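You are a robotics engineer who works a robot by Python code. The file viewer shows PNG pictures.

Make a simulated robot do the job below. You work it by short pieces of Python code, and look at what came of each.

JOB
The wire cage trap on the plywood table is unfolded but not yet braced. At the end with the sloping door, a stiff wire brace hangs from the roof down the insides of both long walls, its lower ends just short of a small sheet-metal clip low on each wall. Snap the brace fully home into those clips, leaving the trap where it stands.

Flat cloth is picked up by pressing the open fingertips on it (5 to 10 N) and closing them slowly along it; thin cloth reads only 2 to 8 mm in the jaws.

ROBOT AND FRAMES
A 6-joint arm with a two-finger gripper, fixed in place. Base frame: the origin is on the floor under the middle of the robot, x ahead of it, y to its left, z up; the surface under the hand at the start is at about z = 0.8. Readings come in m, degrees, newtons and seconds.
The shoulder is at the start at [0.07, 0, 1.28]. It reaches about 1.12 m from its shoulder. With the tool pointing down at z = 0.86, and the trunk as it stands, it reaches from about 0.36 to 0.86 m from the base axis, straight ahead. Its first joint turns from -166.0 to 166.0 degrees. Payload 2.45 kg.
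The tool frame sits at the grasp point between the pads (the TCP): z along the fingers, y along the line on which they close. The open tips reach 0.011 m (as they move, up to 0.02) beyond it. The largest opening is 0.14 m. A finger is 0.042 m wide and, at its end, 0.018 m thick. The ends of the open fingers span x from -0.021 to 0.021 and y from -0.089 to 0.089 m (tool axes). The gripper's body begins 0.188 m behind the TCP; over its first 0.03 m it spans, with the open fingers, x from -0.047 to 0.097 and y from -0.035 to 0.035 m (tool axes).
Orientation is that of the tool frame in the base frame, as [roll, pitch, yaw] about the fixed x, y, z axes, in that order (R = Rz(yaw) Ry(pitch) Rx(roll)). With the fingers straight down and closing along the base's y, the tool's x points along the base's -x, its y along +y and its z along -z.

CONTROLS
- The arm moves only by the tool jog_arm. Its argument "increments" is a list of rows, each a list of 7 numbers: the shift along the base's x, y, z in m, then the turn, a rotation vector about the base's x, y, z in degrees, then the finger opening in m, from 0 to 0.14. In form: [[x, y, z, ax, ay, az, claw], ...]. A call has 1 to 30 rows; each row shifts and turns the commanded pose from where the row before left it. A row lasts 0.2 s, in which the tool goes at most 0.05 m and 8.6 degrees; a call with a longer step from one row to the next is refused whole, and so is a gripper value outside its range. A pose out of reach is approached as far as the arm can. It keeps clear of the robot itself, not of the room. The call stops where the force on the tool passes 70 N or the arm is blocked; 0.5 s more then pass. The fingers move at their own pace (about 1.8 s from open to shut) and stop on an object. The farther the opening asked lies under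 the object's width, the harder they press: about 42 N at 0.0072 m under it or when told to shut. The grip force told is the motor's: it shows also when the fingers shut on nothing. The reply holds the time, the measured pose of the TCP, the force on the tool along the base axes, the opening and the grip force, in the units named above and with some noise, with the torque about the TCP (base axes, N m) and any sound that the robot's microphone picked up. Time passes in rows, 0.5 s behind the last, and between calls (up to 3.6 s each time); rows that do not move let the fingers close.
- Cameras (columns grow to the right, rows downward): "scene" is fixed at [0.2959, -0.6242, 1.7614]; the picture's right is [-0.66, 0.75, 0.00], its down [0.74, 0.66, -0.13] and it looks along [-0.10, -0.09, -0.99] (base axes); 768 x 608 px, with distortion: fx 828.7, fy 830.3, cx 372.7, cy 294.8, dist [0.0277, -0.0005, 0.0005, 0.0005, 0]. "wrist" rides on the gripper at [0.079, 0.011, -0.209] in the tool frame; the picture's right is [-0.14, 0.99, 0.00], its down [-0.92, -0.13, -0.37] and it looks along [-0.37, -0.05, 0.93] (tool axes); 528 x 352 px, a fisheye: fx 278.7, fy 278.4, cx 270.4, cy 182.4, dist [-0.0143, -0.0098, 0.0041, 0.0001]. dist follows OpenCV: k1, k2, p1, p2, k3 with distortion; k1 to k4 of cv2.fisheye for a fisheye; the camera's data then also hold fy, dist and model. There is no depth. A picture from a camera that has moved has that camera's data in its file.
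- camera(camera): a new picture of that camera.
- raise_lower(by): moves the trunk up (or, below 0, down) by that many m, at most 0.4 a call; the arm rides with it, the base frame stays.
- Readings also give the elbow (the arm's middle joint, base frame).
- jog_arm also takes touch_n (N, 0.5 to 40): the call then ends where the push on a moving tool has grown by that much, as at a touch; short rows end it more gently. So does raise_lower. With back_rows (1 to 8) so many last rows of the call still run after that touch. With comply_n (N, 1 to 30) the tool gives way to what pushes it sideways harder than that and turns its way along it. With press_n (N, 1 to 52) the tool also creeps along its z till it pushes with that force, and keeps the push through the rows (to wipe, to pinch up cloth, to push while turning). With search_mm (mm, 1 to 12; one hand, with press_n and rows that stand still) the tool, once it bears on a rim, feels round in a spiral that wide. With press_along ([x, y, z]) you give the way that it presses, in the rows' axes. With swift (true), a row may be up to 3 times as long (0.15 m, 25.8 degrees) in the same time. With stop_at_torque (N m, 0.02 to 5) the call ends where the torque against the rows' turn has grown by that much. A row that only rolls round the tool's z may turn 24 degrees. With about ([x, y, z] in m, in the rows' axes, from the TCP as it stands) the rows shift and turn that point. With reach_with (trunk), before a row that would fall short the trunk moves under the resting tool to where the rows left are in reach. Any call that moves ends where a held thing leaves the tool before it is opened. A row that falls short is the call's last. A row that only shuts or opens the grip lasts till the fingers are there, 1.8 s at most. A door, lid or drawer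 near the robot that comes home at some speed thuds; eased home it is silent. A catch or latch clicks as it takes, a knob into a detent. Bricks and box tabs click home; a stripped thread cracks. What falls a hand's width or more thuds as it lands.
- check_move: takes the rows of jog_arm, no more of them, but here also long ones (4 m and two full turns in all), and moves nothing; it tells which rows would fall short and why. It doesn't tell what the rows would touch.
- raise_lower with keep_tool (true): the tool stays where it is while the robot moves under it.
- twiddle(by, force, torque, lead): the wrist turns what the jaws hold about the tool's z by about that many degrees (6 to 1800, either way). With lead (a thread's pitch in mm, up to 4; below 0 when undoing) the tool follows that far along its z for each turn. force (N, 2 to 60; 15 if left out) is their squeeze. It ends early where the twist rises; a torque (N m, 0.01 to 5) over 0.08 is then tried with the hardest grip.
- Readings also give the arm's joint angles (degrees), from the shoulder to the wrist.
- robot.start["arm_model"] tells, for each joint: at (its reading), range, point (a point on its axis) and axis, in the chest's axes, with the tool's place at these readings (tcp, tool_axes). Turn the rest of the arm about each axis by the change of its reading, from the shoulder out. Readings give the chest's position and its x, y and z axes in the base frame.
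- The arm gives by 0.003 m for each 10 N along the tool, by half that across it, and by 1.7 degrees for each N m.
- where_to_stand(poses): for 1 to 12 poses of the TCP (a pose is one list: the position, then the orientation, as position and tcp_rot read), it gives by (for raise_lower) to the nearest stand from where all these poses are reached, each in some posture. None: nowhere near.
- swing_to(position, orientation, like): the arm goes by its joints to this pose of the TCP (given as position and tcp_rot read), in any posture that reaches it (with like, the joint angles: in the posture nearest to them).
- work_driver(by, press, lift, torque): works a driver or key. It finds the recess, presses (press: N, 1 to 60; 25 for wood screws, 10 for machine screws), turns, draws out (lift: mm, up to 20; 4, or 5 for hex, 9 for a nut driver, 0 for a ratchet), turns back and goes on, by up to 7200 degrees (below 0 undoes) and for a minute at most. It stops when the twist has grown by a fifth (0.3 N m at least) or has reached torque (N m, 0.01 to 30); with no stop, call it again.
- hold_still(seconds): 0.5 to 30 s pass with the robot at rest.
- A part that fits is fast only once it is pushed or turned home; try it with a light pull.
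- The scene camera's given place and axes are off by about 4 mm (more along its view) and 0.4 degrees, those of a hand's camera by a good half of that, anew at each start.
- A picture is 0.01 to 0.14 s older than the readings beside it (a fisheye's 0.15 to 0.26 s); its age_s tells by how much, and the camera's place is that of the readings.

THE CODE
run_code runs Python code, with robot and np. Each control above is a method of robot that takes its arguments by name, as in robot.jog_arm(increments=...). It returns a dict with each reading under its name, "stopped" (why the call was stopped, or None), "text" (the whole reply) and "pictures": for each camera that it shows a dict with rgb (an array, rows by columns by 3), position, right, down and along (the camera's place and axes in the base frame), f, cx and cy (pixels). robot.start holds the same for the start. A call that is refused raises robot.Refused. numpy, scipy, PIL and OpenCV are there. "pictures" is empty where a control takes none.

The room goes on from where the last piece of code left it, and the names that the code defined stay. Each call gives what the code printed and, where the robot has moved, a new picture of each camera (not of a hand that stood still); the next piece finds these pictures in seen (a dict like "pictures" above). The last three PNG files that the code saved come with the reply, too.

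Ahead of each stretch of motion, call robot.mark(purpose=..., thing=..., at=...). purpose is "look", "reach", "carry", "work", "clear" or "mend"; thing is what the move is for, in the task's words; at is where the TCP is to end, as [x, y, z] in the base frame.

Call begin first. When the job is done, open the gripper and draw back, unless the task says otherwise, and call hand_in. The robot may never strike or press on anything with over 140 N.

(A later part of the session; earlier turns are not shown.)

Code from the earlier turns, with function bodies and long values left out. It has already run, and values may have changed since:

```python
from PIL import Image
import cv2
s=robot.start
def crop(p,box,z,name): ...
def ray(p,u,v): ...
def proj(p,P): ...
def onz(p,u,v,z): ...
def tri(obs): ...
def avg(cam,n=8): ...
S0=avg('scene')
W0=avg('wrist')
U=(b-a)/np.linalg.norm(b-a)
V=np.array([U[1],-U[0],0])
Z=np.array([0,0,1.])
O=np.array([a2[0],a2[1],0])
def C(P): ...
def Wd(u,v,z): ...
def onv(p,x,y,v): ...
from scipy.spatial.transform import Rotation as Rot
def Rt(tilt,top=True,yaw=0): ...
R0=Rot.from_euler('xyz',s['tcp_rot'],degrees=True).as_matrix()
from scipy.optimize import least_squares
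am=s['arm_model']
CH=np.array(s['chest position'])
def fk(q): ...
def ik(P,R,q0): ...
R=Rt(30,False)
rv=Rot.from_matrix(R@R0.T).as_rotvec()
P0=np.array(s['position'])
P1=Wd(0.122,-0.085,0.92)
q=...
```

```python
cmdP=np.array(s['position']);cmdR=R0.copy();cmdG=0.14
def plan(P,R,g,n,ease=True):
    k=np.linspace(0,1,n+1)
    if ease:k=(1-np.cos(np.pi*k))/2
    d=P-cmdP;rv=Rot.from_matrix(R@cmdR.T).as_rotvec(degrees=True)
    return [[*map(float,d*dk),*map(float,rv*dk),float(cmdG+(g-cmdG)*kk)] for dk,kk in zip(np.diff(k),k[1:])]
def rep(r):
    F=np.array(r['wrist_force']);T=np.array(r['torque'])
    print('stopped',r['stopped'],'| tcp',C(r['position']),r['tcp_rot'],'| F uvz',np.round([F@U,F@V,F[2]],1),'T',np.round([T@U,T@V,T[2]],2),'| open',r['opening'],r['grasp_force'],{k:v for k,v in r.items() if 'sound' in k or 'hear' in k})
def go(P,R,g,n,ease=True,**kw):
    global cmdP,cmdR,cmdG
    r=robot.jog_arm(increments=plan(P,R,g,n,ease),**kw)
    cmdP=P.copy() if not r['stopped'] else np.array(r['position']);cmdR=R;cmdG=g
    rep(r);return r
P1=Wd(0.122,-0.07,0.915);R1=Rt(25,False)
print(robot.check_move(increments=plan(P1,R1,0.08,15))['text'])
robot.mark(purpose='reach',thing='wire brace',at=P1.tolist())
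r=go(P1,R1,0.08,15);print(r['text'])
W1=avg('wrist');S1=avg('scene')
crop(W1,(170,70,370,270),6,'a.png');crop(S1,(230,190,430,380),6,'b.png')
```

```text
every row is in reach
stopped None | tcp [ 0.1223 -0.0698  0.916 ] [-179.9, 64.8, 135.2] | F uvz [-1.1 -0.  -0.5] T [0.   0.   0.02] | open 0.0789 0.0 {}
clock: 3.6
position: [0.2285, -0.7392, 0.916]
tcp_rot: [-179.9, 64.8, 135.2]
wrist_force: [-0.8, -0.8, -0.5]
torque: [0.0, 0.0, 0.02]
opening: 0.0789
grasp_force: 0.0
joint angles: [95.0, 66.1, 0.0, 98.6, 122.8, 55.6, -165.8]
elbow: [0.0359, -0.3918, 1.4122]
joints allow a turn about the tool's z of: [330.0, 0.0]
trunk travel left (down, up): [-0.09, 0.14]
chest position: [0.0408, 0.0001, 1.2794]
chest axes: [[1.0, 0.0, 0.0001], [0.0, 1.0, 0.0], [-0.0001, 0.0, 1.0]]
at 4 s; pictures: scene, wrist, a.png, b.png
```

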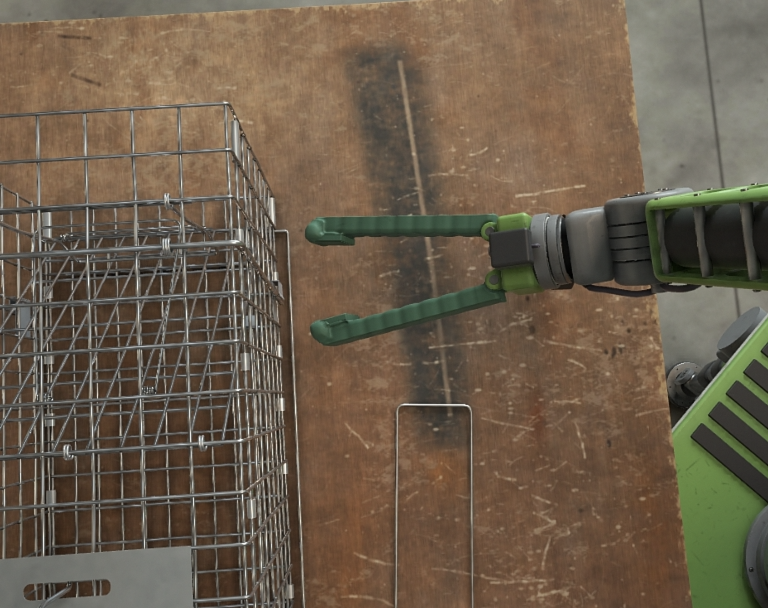

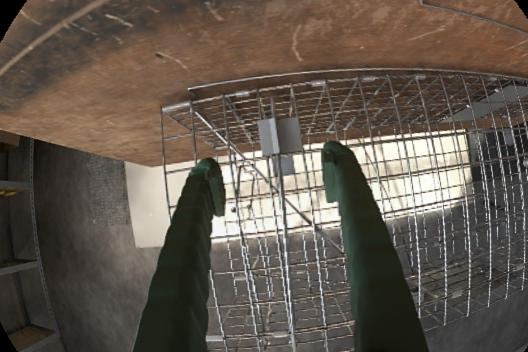

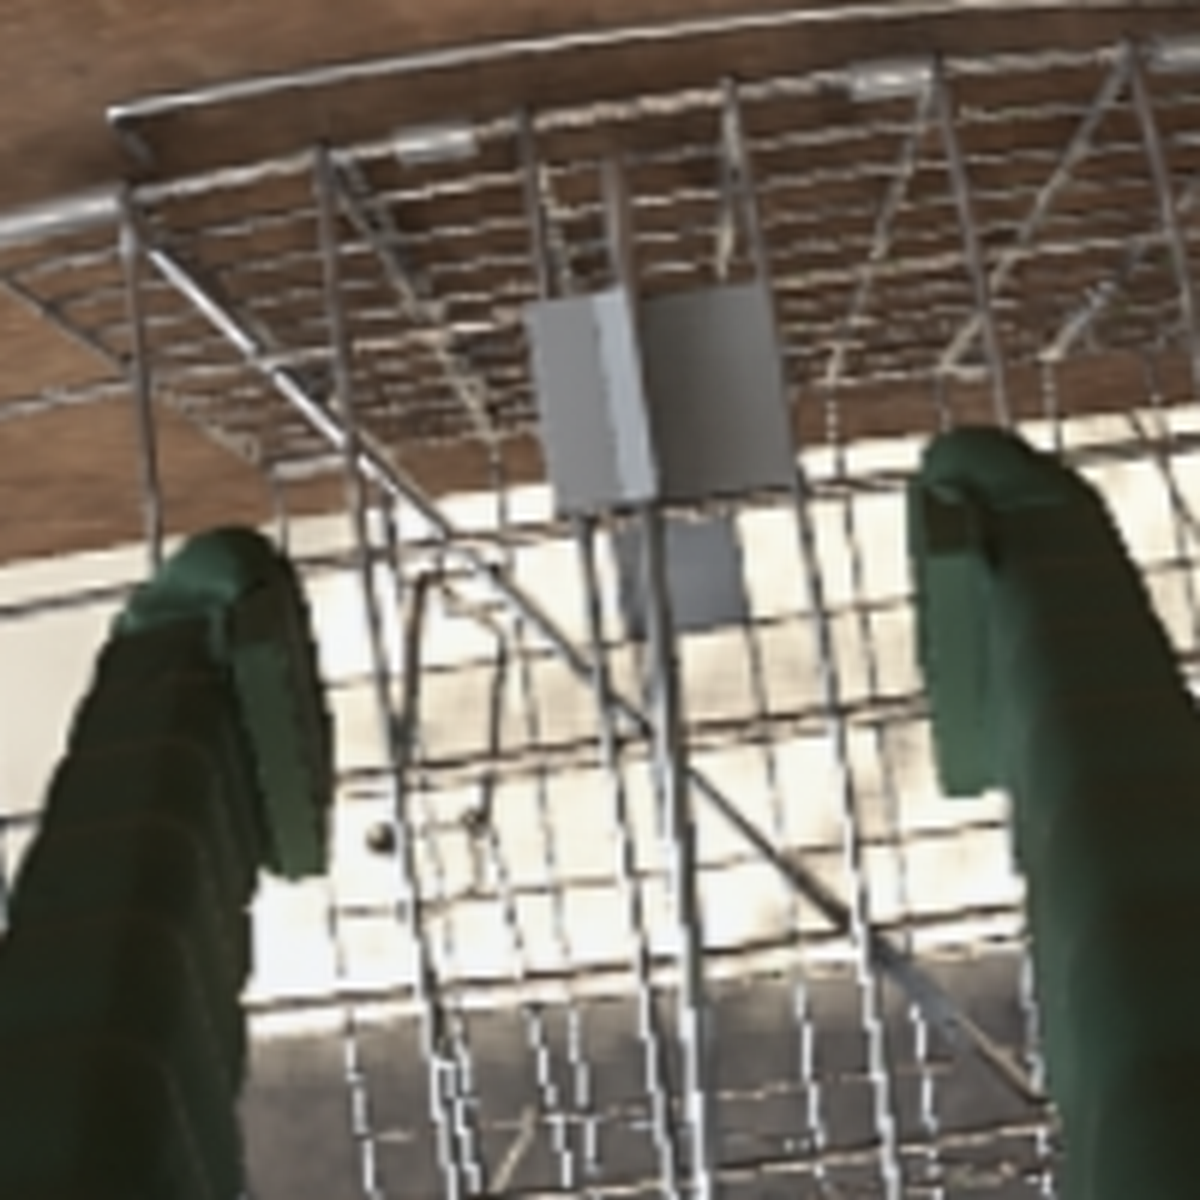

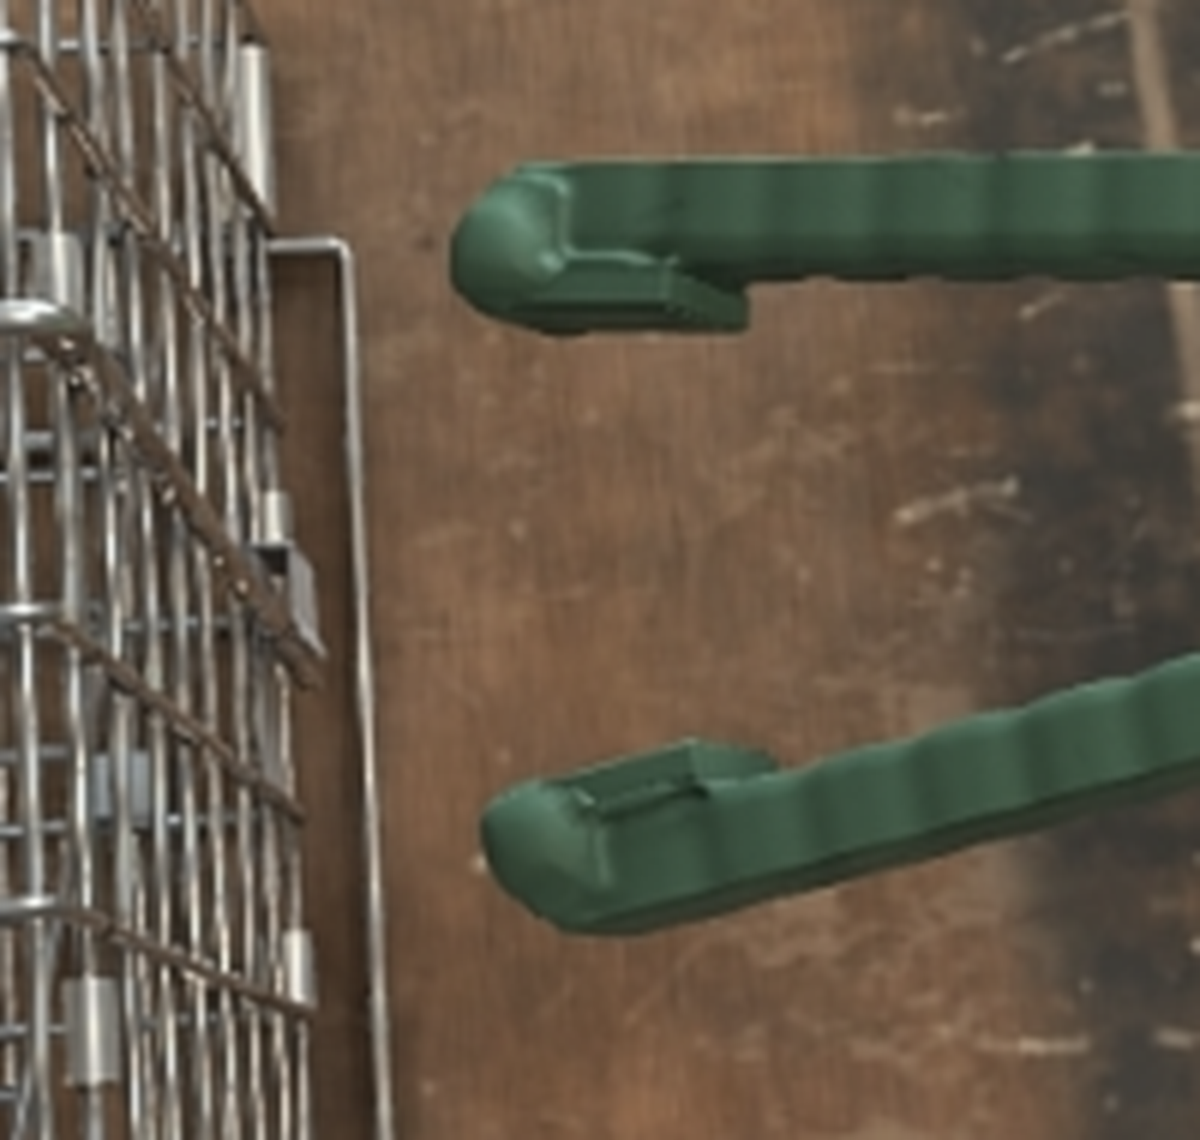

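```python
def w(x,y):return (W1,170+x/6-0.5,70+y/6-0.5)
def sA(x,y):return (S0,255+x/16-0.5,260+y/16-0.5)
for nm,o in dict(legend=[w(612,157),sA(440,700)],lipbottom=[w(622,287),sA(470,635)],backtop=[w(556,516),sA(378,335)],backbot=[w(526,303),sA(435,400)],platebot=[w(765,282),sA(360,1000)],
   floorclip=[w(398,150),sA(335,188)]).items():
    P,e=tri(o);print(nm,C(P),e)
for nm,pt in dict(w3bot=(525,110),w3=(585,530),w3b=(610,745),w3c=(640,975),w2=(322,147),w2b=(365,555),w2c=(420,985),w4=(730,85),w4b=(800,480),w4c=(862,950)).items():print(nm,onv(*w(*pt),0))
for nm,pt in dict(l0=(612,157),l1=(652,520),l2=(675,800),l3=(697,1190)).items():print(nm,onv(*w(*pt),-0.006))
def rect(p,v,name,u0=0.05,u1=0.20,z0=0.80,z1=0.97,k=6000,grid=True):
    us=np.arange(u1,u0,-1/k);zs=np.arange(z1,z0,-1/k);uu,zz=np.meshgrid(us,zs)
    P=O+uu.reshape(-1,1)*U+v*V+zz.reshape(-1,1)*Z
    m=proj(p,P).reshape(*uu.shape,2).astype(np.float32)
    im=cv2.remap(p['rgb'],m[...,0],m[...,1],cv2.INTER_CUBIC)
    for u in np.arange(np.ceil(u0*100)/100,u1,0.01):
        x=int((u1-u)*k);cv2.line(im,(x,0),(x,15),(255,0,0),1);cv2.putText(im,'%d'%round(u*1000),(x-14,30),0,0.45,(255,0,0),1)
    for z in np.arange(np.ceil(z0*100)/100,z1,0.01):
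        y=int((z1-z)*k);cv2.line(im,(0,y),(15,y),(255,0,0),1);cv2.putText(im,'%d'%round(z*1000),(18,y+4),0,0.45,(255,0,0),1)
    Image.fromarray(im).save(name);return im
rect(W1,-0.004,'a.png')
crop(W1,(240,80,320,200),10,'b.png')
crop(W1,(200,200,380,352),6,'c.png')
```

```text
legend [ 0.1305 -0.0068  0.8209] [0.0015, 0.0015]
lipbottom [ 0.1293 -0.0118  0.8475] [0.0013, 0.0013]
backtop [ 0.1134 -0.0104  0.886 ] [0.0007, 0.0007]
backbot [ 0.1125 -0.0101  0.8474] [0.001, 0.001]
platebot [ 0.1545 -0.0031  0.8474] [0.0016, 0.0016]
floorclip [0.091  0.0003 0.8101] [0.0012, 0.0012]
w3bot [0.1169 0.     0.8059]
w3 [0.1182 0.     0.8874]
w3b [0.1179 0.     0.9257]
w3c [0.118  0.     0.9666]
w2 [0.0777 0.     0.8067]
w2b [ 0.0784 -0.      0.8864]
w2c [0.079 0.    0.964]
w4 [0.1557 0.     0.8064]
w4b [ 0.1572 -0.      0.8834]
w4c [0.1573 0.     0.9672]
l0 [ 0.1319 -0.006   0.8204]
l1 [ 0.1303 -0.006   0.8881]
l2 [ 0.1281 -0.006   0.9367]
l3 [ 0.1235 -0.006   1.0052]
at 4 s; pictures: a.png, b.png, c.png
```

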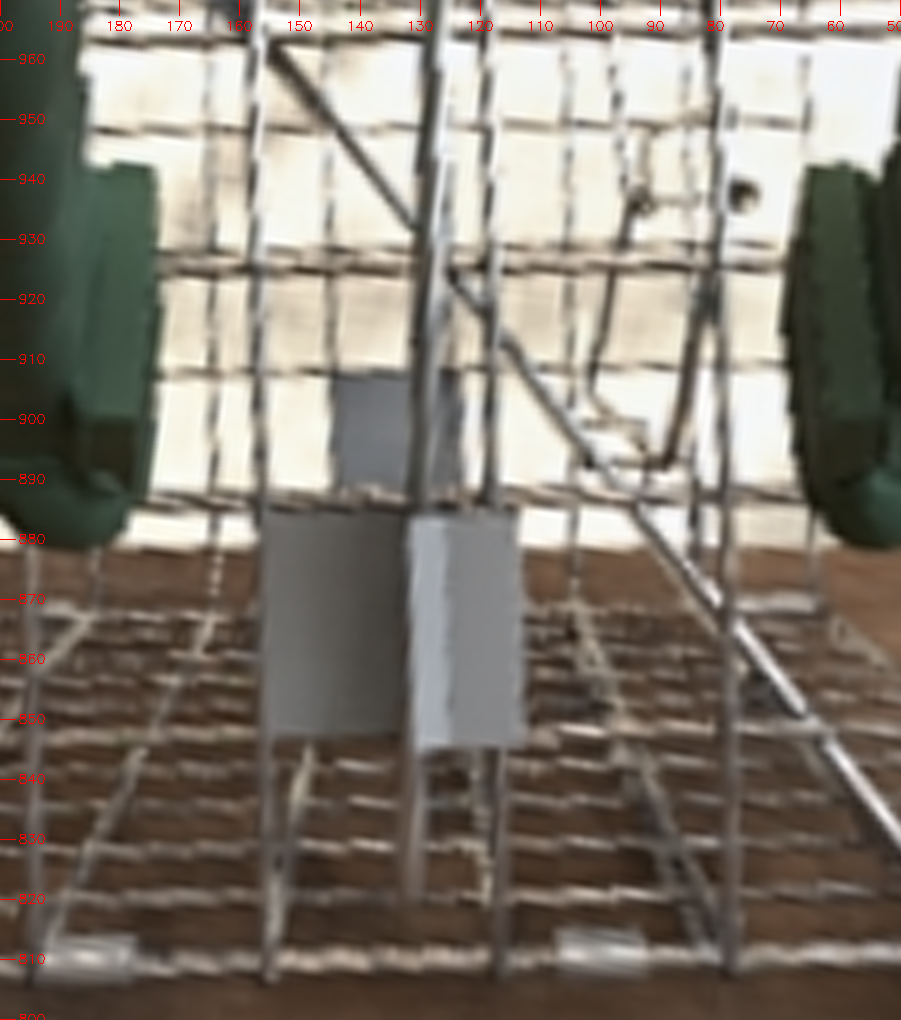

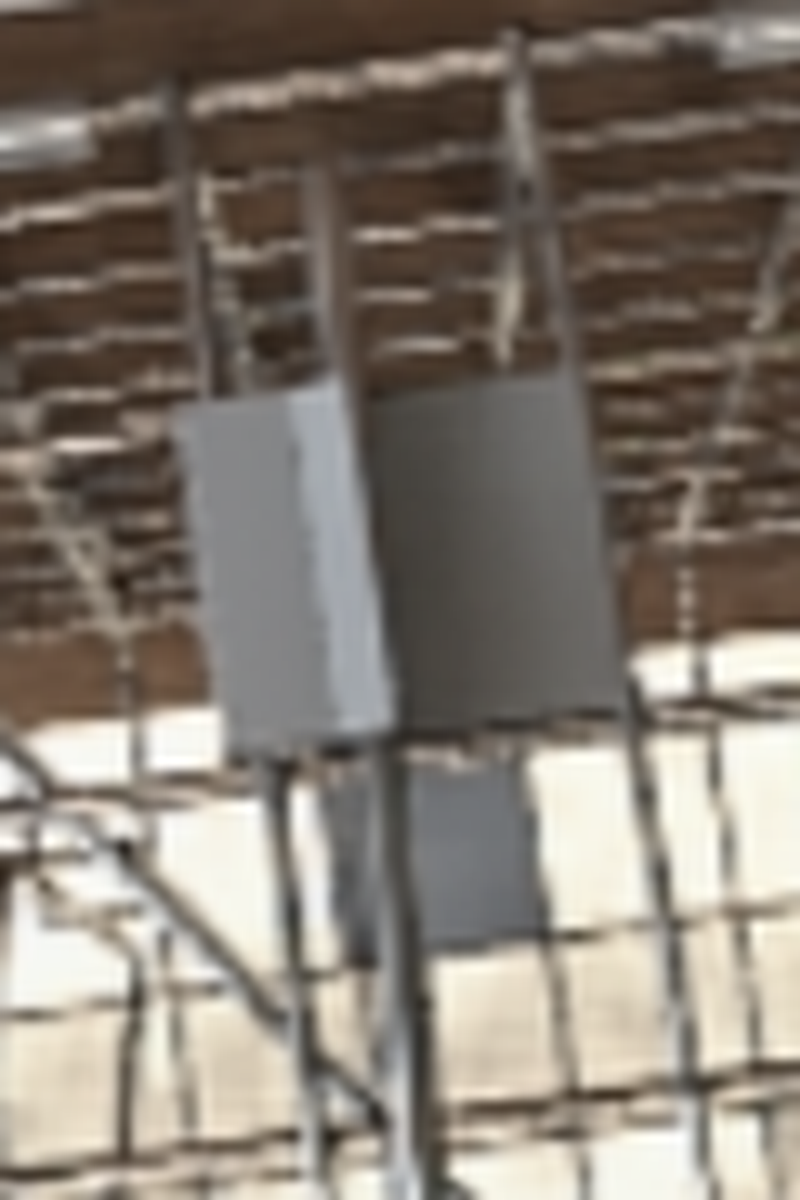

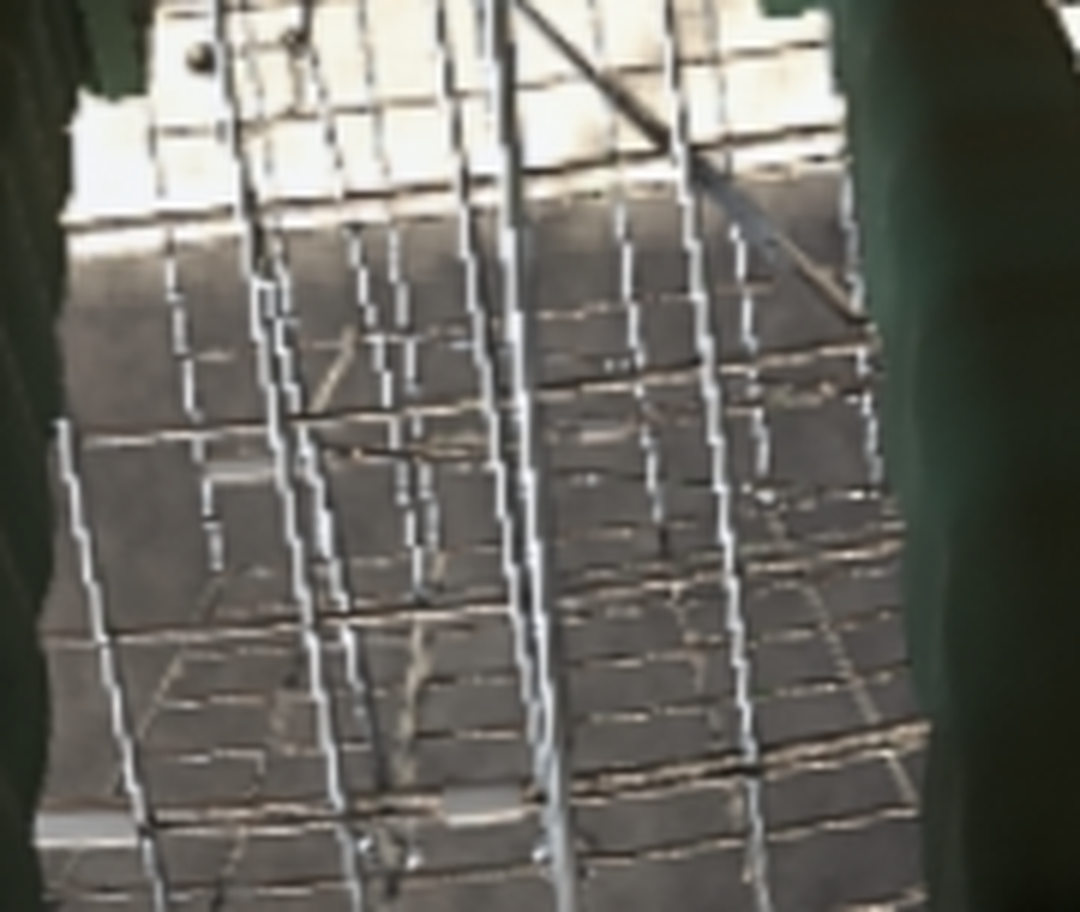

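```python
def pose(r):return np.array(r['position']),Rot.from_euler('xyz',r['tcp_rot'],degrees=True).as_matrix()
sph=np.random.default_rng(0).normal(size=(1500,3));sph/=np.linalg.norm(sph,axis=1)[:,None]
def over(p,PR,yc,zc,box,z,rad=0.0095,hx=0.0115):
    P,R=PR
    im=np.array(Image.fromarray(p['rgb']).crop(box).resize(((box[2]-box[0])*z,(box[3]-box[1])*z),Image.LANCZOS))
    im=(255*(im/255.)**0.7).astype(np.uint8)
    for sg in(-1,1):
        pts=np.vstack([sph*rad+[a*hx,sg*yc,zc] for a in(-1,1)])
        m=(proj(p,P+pts@R.T)+0.5-box[:2])*z
        cv2.polylines(im,[cv2.convexHull(m.astype(np.int32))],True,(255,0,0),1)
    return im
PR1=pose(r);PR0=pose(s)
i1=over(W1,PR1,0.0495,0.0075,(180,130,360,225),7);i0=over(W0,PR0,0.080,0.002,(145,130,397,230),5)
Image.fromarray(np.vstack([i1,i0])).save('a.png')
Image.fromarray(over(S1,PR1,0.0495,0.0075,(295,205,375,355),8)).save('b.png')
Image.fromarray(np.hstack([over(S0,PR0,0.080,0.002,(525,135,595,205),9),over(S0,PR0,0.080,0.002,(670,260,740,330),9)])).save('c.png')
print('end wire',[onv(W1,x,y,0) for x,y in[(161.5,110),(163,150),(165,180),(168,210)]])
```

```text
end wire [array([0.0002, 0.    , 0.8111]), array([-0.    ,  0.    ,  0.8606]), array([-0.0003,  0.    ,  0.8957]), array([-0.0004,  0.    ,  0.93  ])]
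at 4 s; pictures: a.png, b.png, c.png
```

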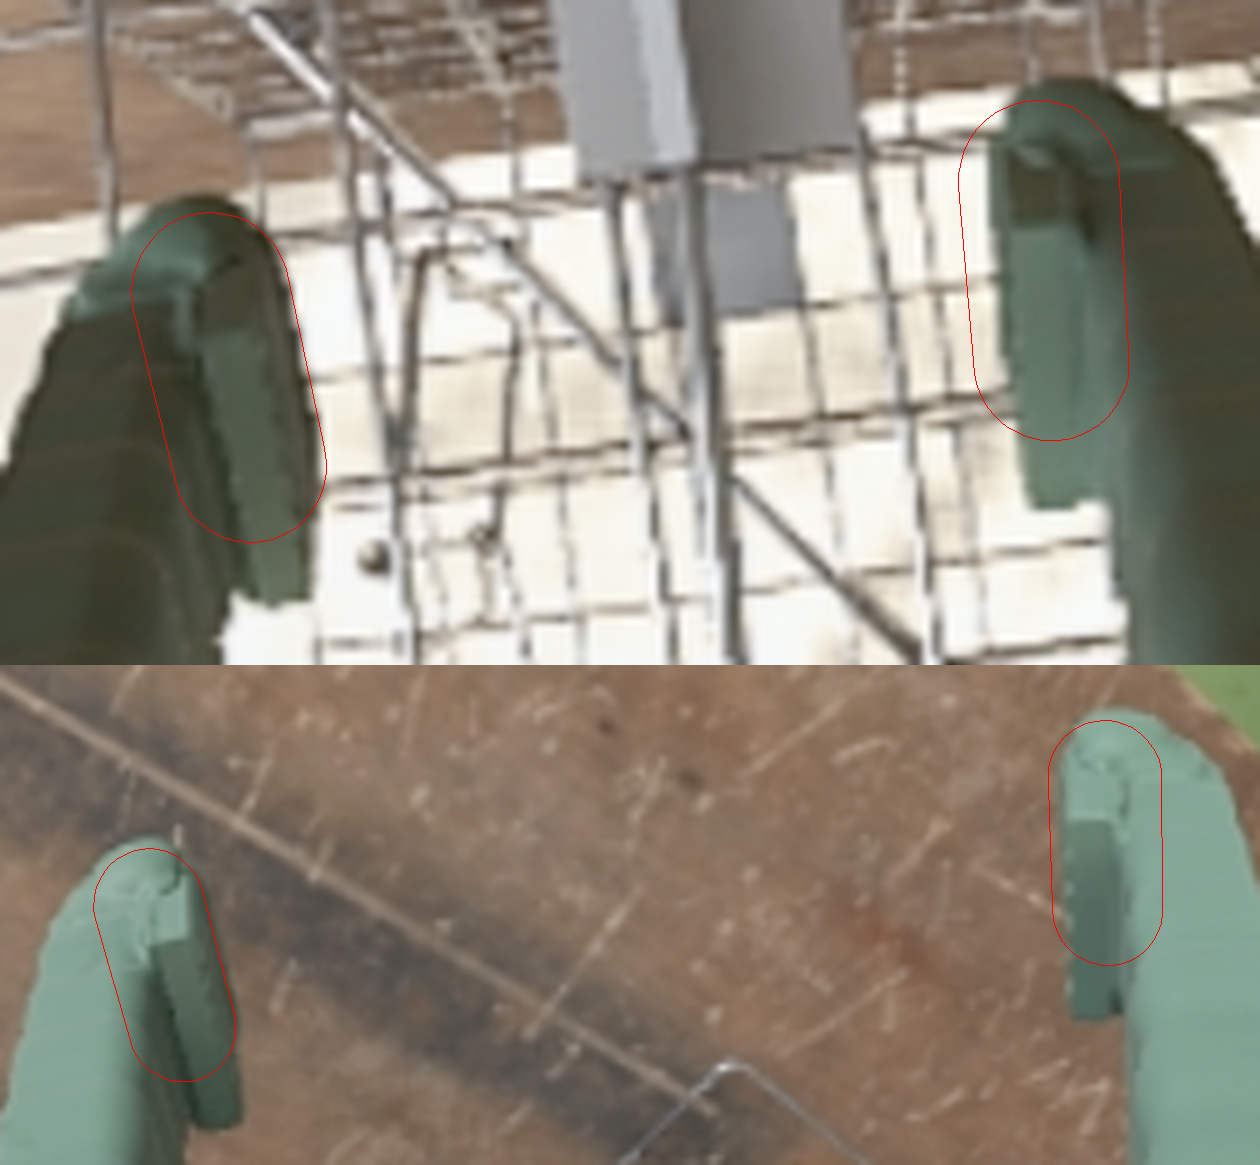

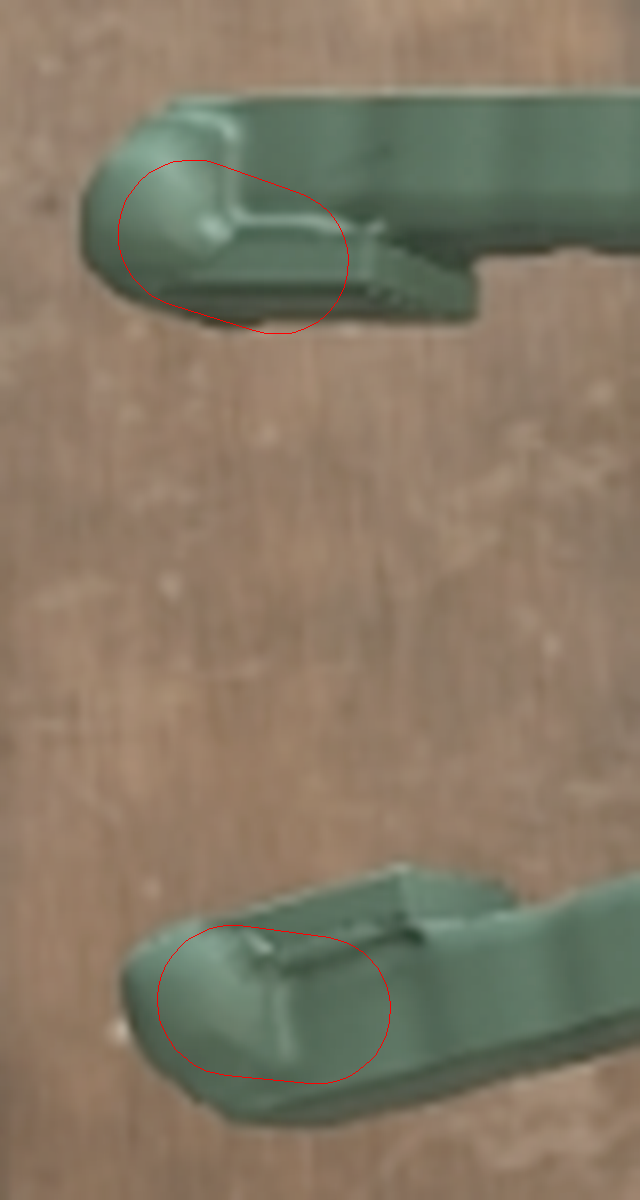

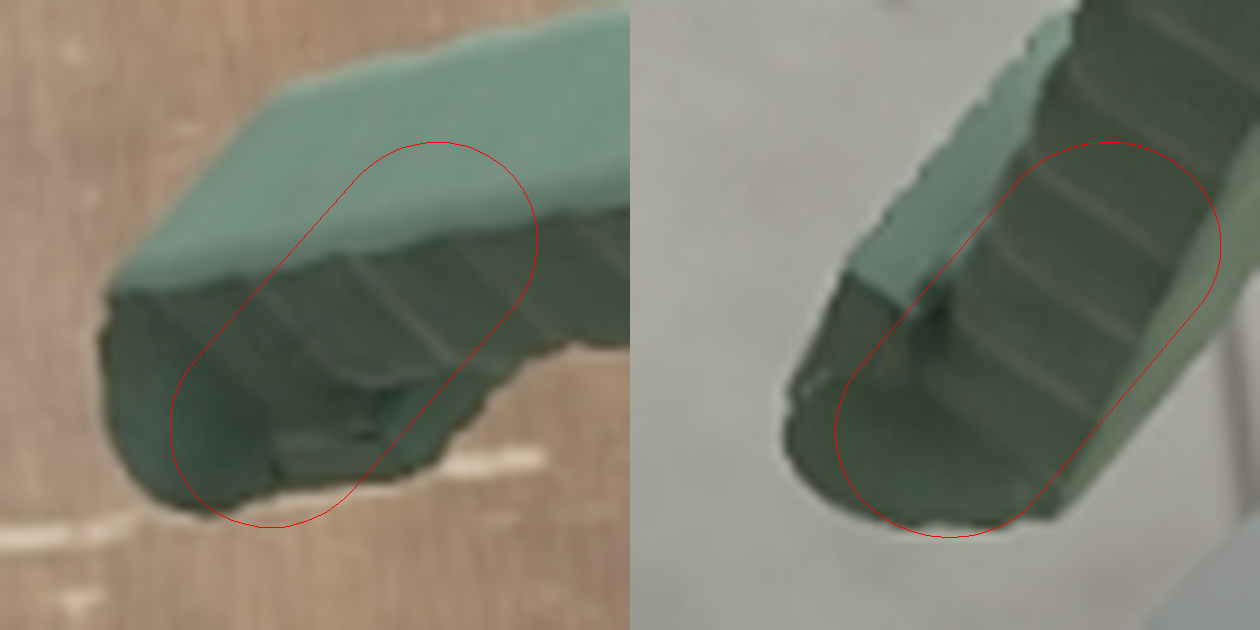

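```python
P2=Wd(0.0645,-0.028,0.915);R2=Rt(25,False,-3)
print(ik(P2,R2,np.array(r['joint angles'])).round(1))
chk=robot.check_move(increments=plan(P2,R2,0.14,7))['text'];print(chk)
if chk.startswith('every'):
    robot.mark(purpose='reach',thing='wire brace',at=Wd(0.0645,-0.018,0.915).tolist())
    rows=plan(P2,R2,0.14,7)
    for i,row in enumerate(rows):row[6]=min(0.14,0.08+0.016*(i+1))
    r=robot.jog_arm(increments=rows);cmdP=P2.copy();cmdR=R2;cmdG=0.14;rep(r)
    W2=avg('wrist');S2=avg('scene');PR2=pose(r)
    crop(W2,(140,70,420,260),5,'a.png');crop(S2,(225,140,345,330),7,'b.png')
    rect(W2,-0.008,'c.png',-0.04,0.17,0.80,0.97)
```

```text
[  96.5   71.7    0.    80.8  110.    51.9 -151.4]
every row is in reach
stopped None | tcp [ 0.0637 -0.0284  0.9143] [-179.6, 64.7, 138.7] | F uvz [-0.1  0.8 -0.6] T [-0.03 -0.03  0.  ] | open 0.1399 0.2 {}
at 5 s; pictures: scene, wrist, a.png, b.png, c.png
```

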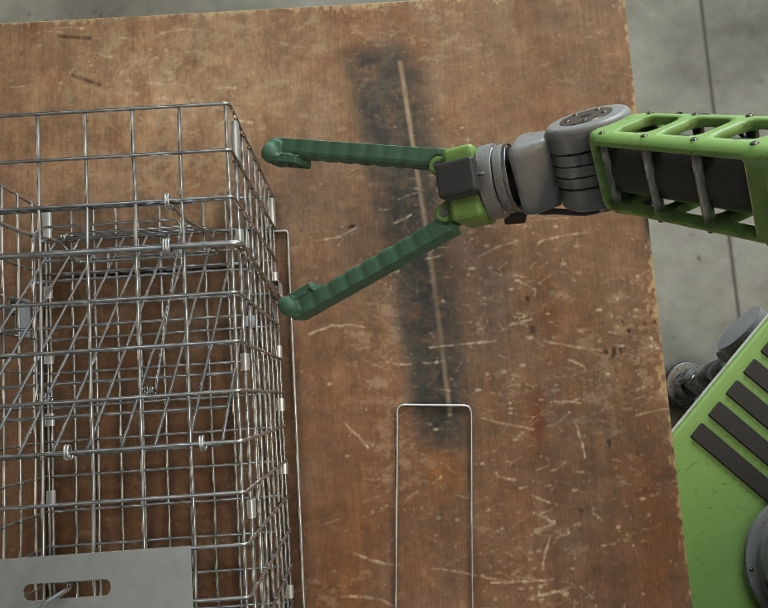

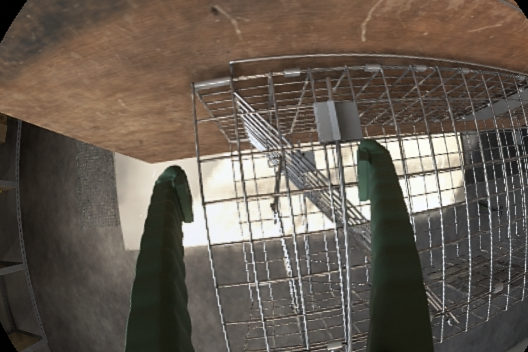

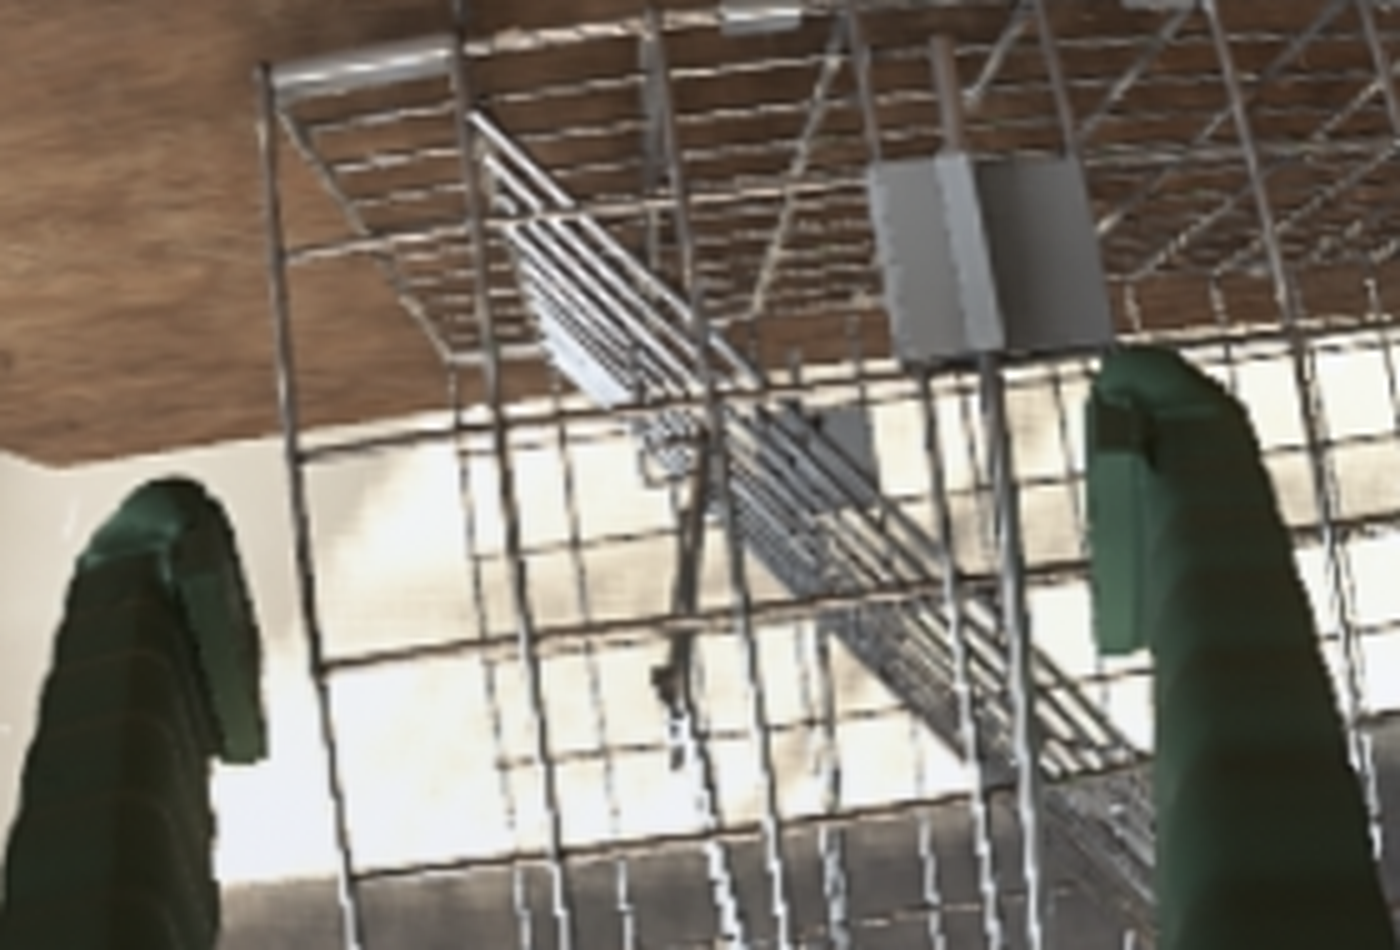

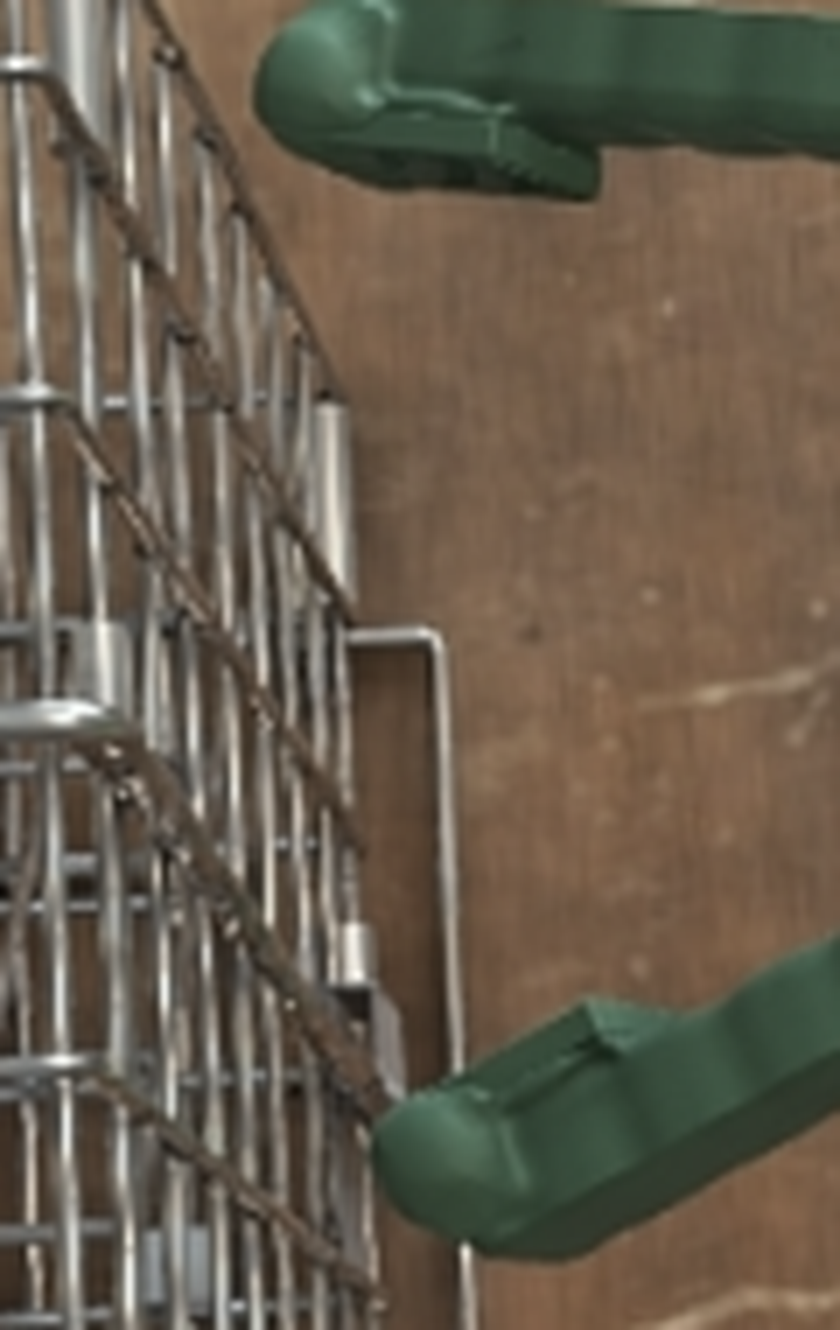

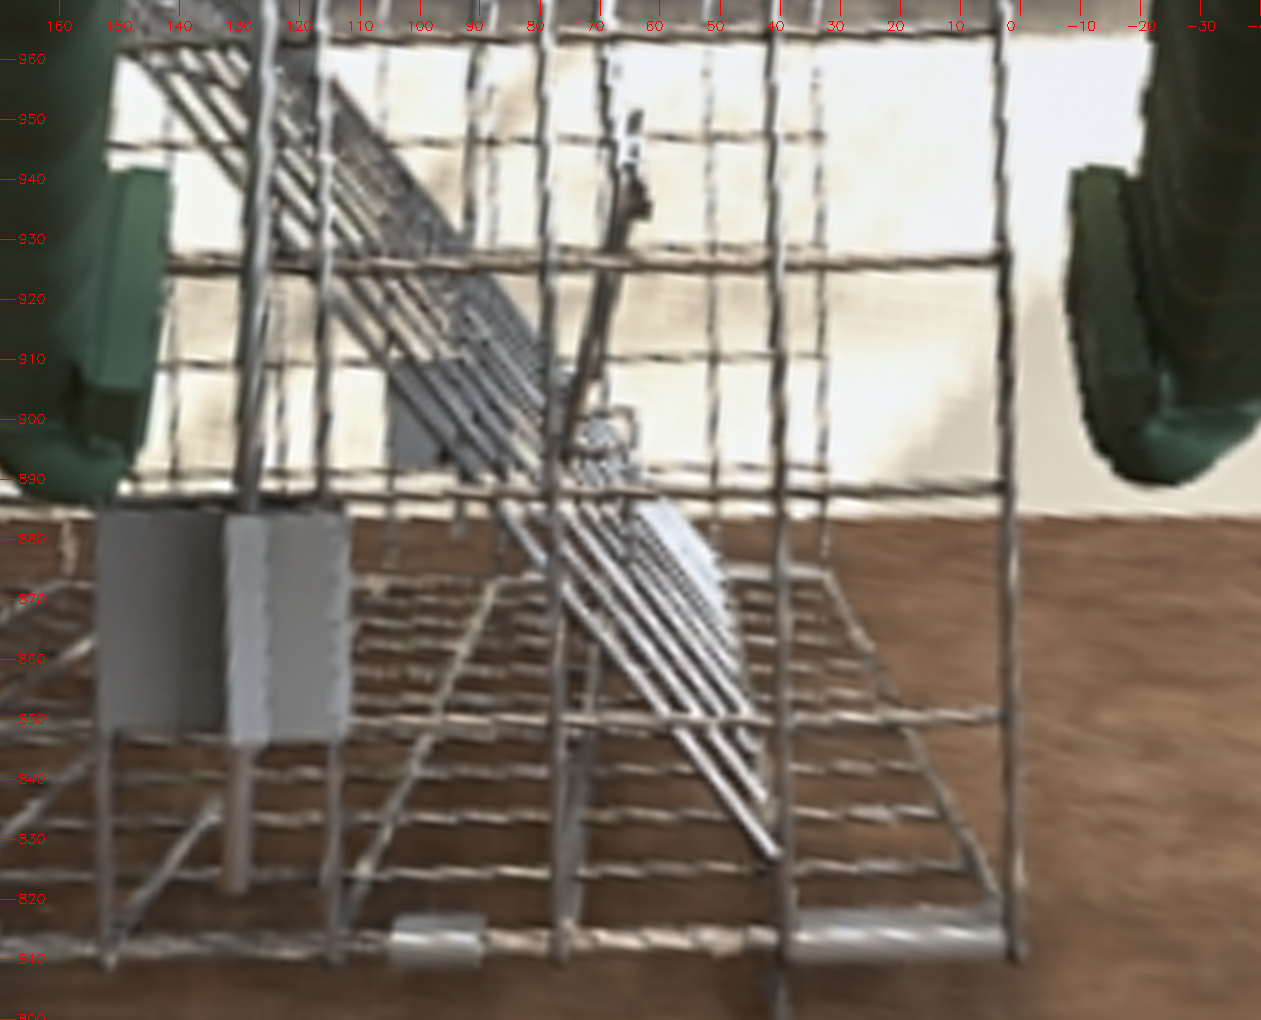

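```python
steps=[0.003,0.003,0.002]+[0.001]*8
r=robot.jog_arm(increments=[[*map(float,V*d),0,0,0,0.14] for d in steps],touch_n=2.5);rep(r);print(r['text'])
W3=avg('wrist');S3=avg('scene')
crop(S3,(225,140,345,330),7,'b.png')
rect(W3,-0.006,'c.png',-0.04,0.17,0.80,0.97)
```

```text
stopped stopped in row 9: the force on the tool changed by as much as was asked; the commanded pose now lies on the row's line, as far along as the tool got | tcp [ 0.0659 -0.0161  0.9145] [-179.5, 64.8, 138.8] | F uvz [ 0.1 -0.4 -0.1] T [ 0.03 -0.03  0.04] | open 0.1399 0.1 {}
clock: 7.7
position: [0.2269, -0.817, 0.9145]
tcp_rot: [-179.5, 64.8, 138.8]
wrist_force: [-0.2, 0.4, -0.1]
torque: [0.0, 0.04, 0.04]
opening: 0.1399
grasp_force: 0.1
joint angles: [95.5, 72.2, 0.0, 79.0, 109.9, 50.9, -150.2]
elbow: [0.0302, -0.4054, 1.3708]
joints allow a turn about the tool's z of: [320.0, -20.0]
trunk travel left (down, up): [-0.09, 0.14]
chest position: [0.0409, 0.0001, 1.2794]
chest axes: [[1.0, 0.0, 0.0], [0.0, 1.0, 0.0], [0.0, 0.0, 1.0]]
stopped in row 9: the force on the tool changed by as much as was asked; the commanded pose now lies on the row's line, as far along as the tool got
at 8 s; pictures: scene, wrist, b.png, c.png
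```

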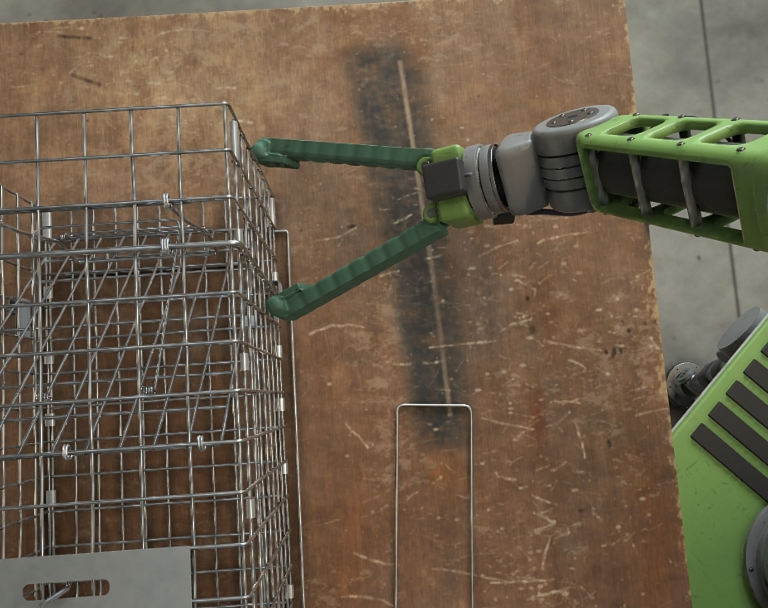

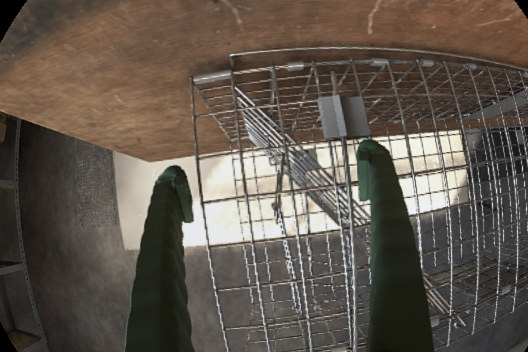

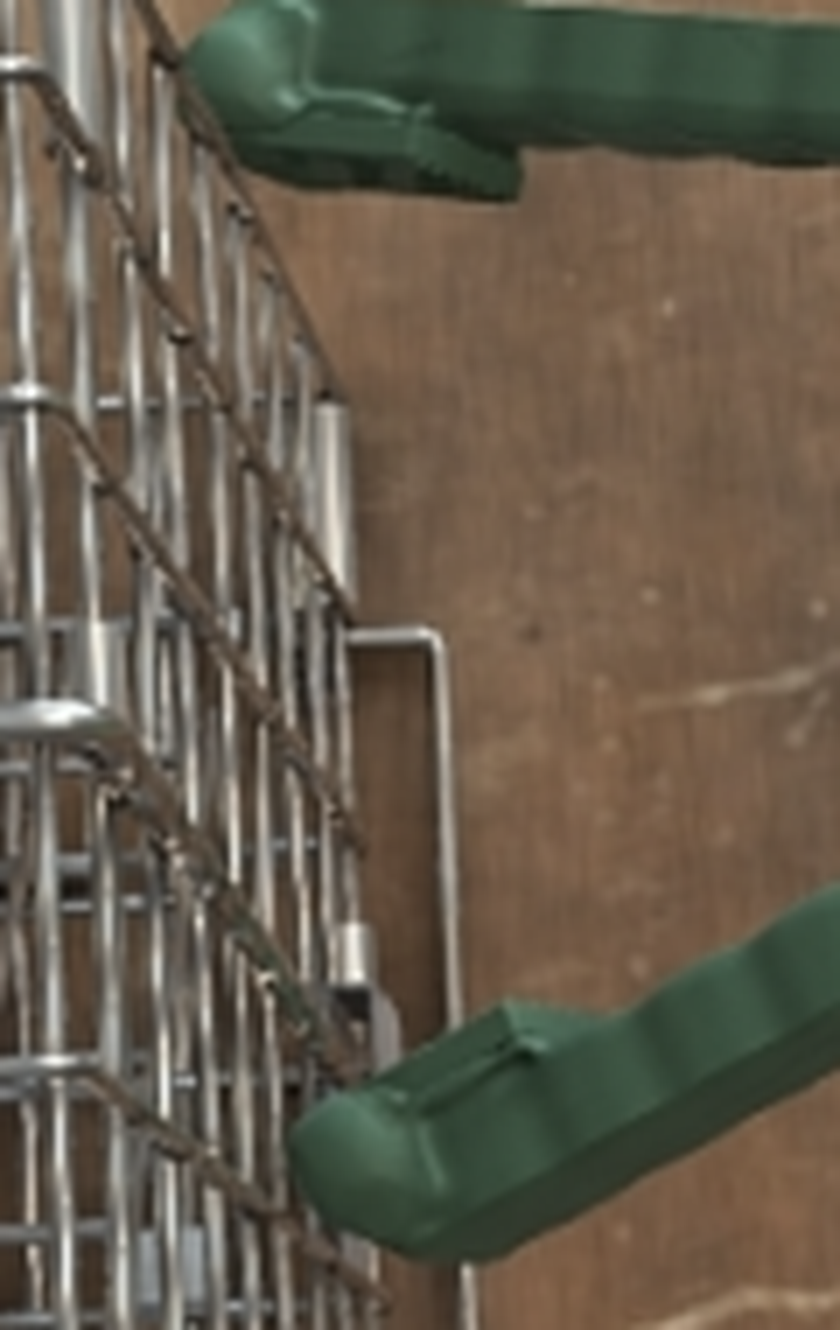

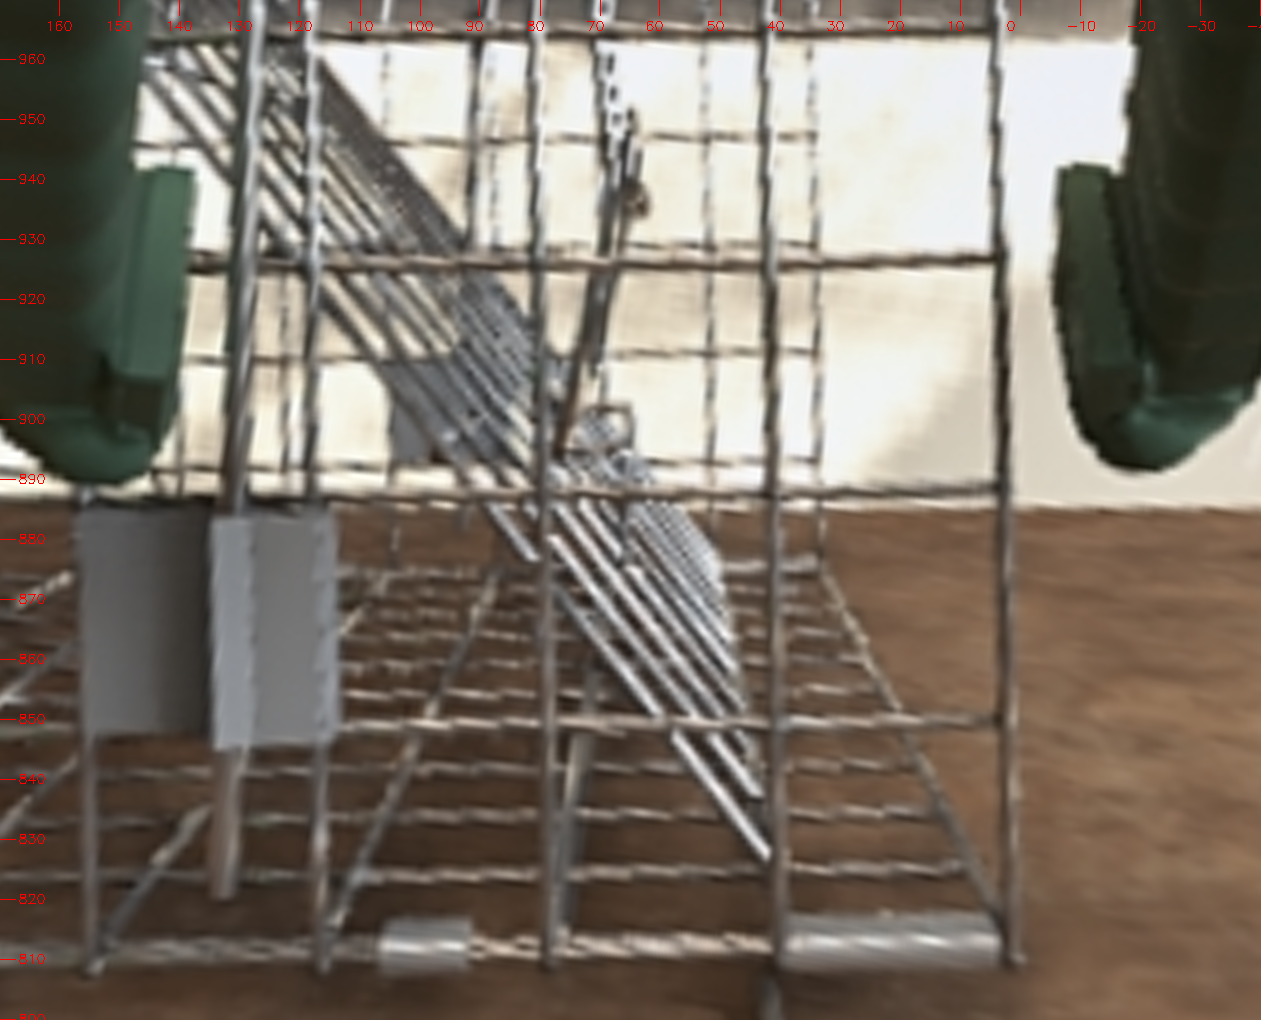

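```python
Pc=np.array(r['position'])
robot.mark(purpose='work',thing='wire brace',at=(Pc-0.005*U-0.0025*V).tolist())
def row(du,dv,g,dz=0):return [*map(float,U*du+V*dv+Z*dz),0,0,0,g]
r=robot.jog_arm(increments=[row(0,-0.0003,0.136),row(0,-0.0005,0.132),row(0,-0.0005,0.128),row(-0.0005,0,0.128),row(0,0,0.128)]);rep(r);print(r['text'])
W4=avg('wrist');S4=avg('scene')
crop(S4,(225,140,345,330),7,'b.png')
rect(W4,-0.006,'c.png',-0.04,0.17,0.80,0.97)
```

```text
stopped None | tcp [ 0.064  -0.0183  0.9169] [179.9, 65.0, 138.4] | F uvz [-0.5 -0.8  0.8] T [0.05 0.02 0.04] | open 0.1279 0.6 {}
clock: 9.4
position: [0.224, -0.8168, 0.9169]
tcp_rot: [179.9, 65.0, 138.4]
wrist_force: [-0.9, 0.2, 0.8]
torque: [0.05, 0.02, 0.04]
opening: 0.1279
grasp_force: 0.6
joint angles: [95.7, 72.2, 0.0, 79.0, 109.5, 51.2, -149.9]
elbow: [0.0282, -0.4083, 1.3707]
joints allow a turn about the tool's z of: [320.0, -20.0]
trunk travel left (down, up): [-0.09, 0.14]
chest position: [0.0409, 0.0001, 1.2794]
chest axes: [[1.0, 0.0, 0.0], [0.0, 1.0, 0.0], [0.0, 0.0, 1.0]]
at 9 s; pictures: scene, wrist, b.png, c.png
```

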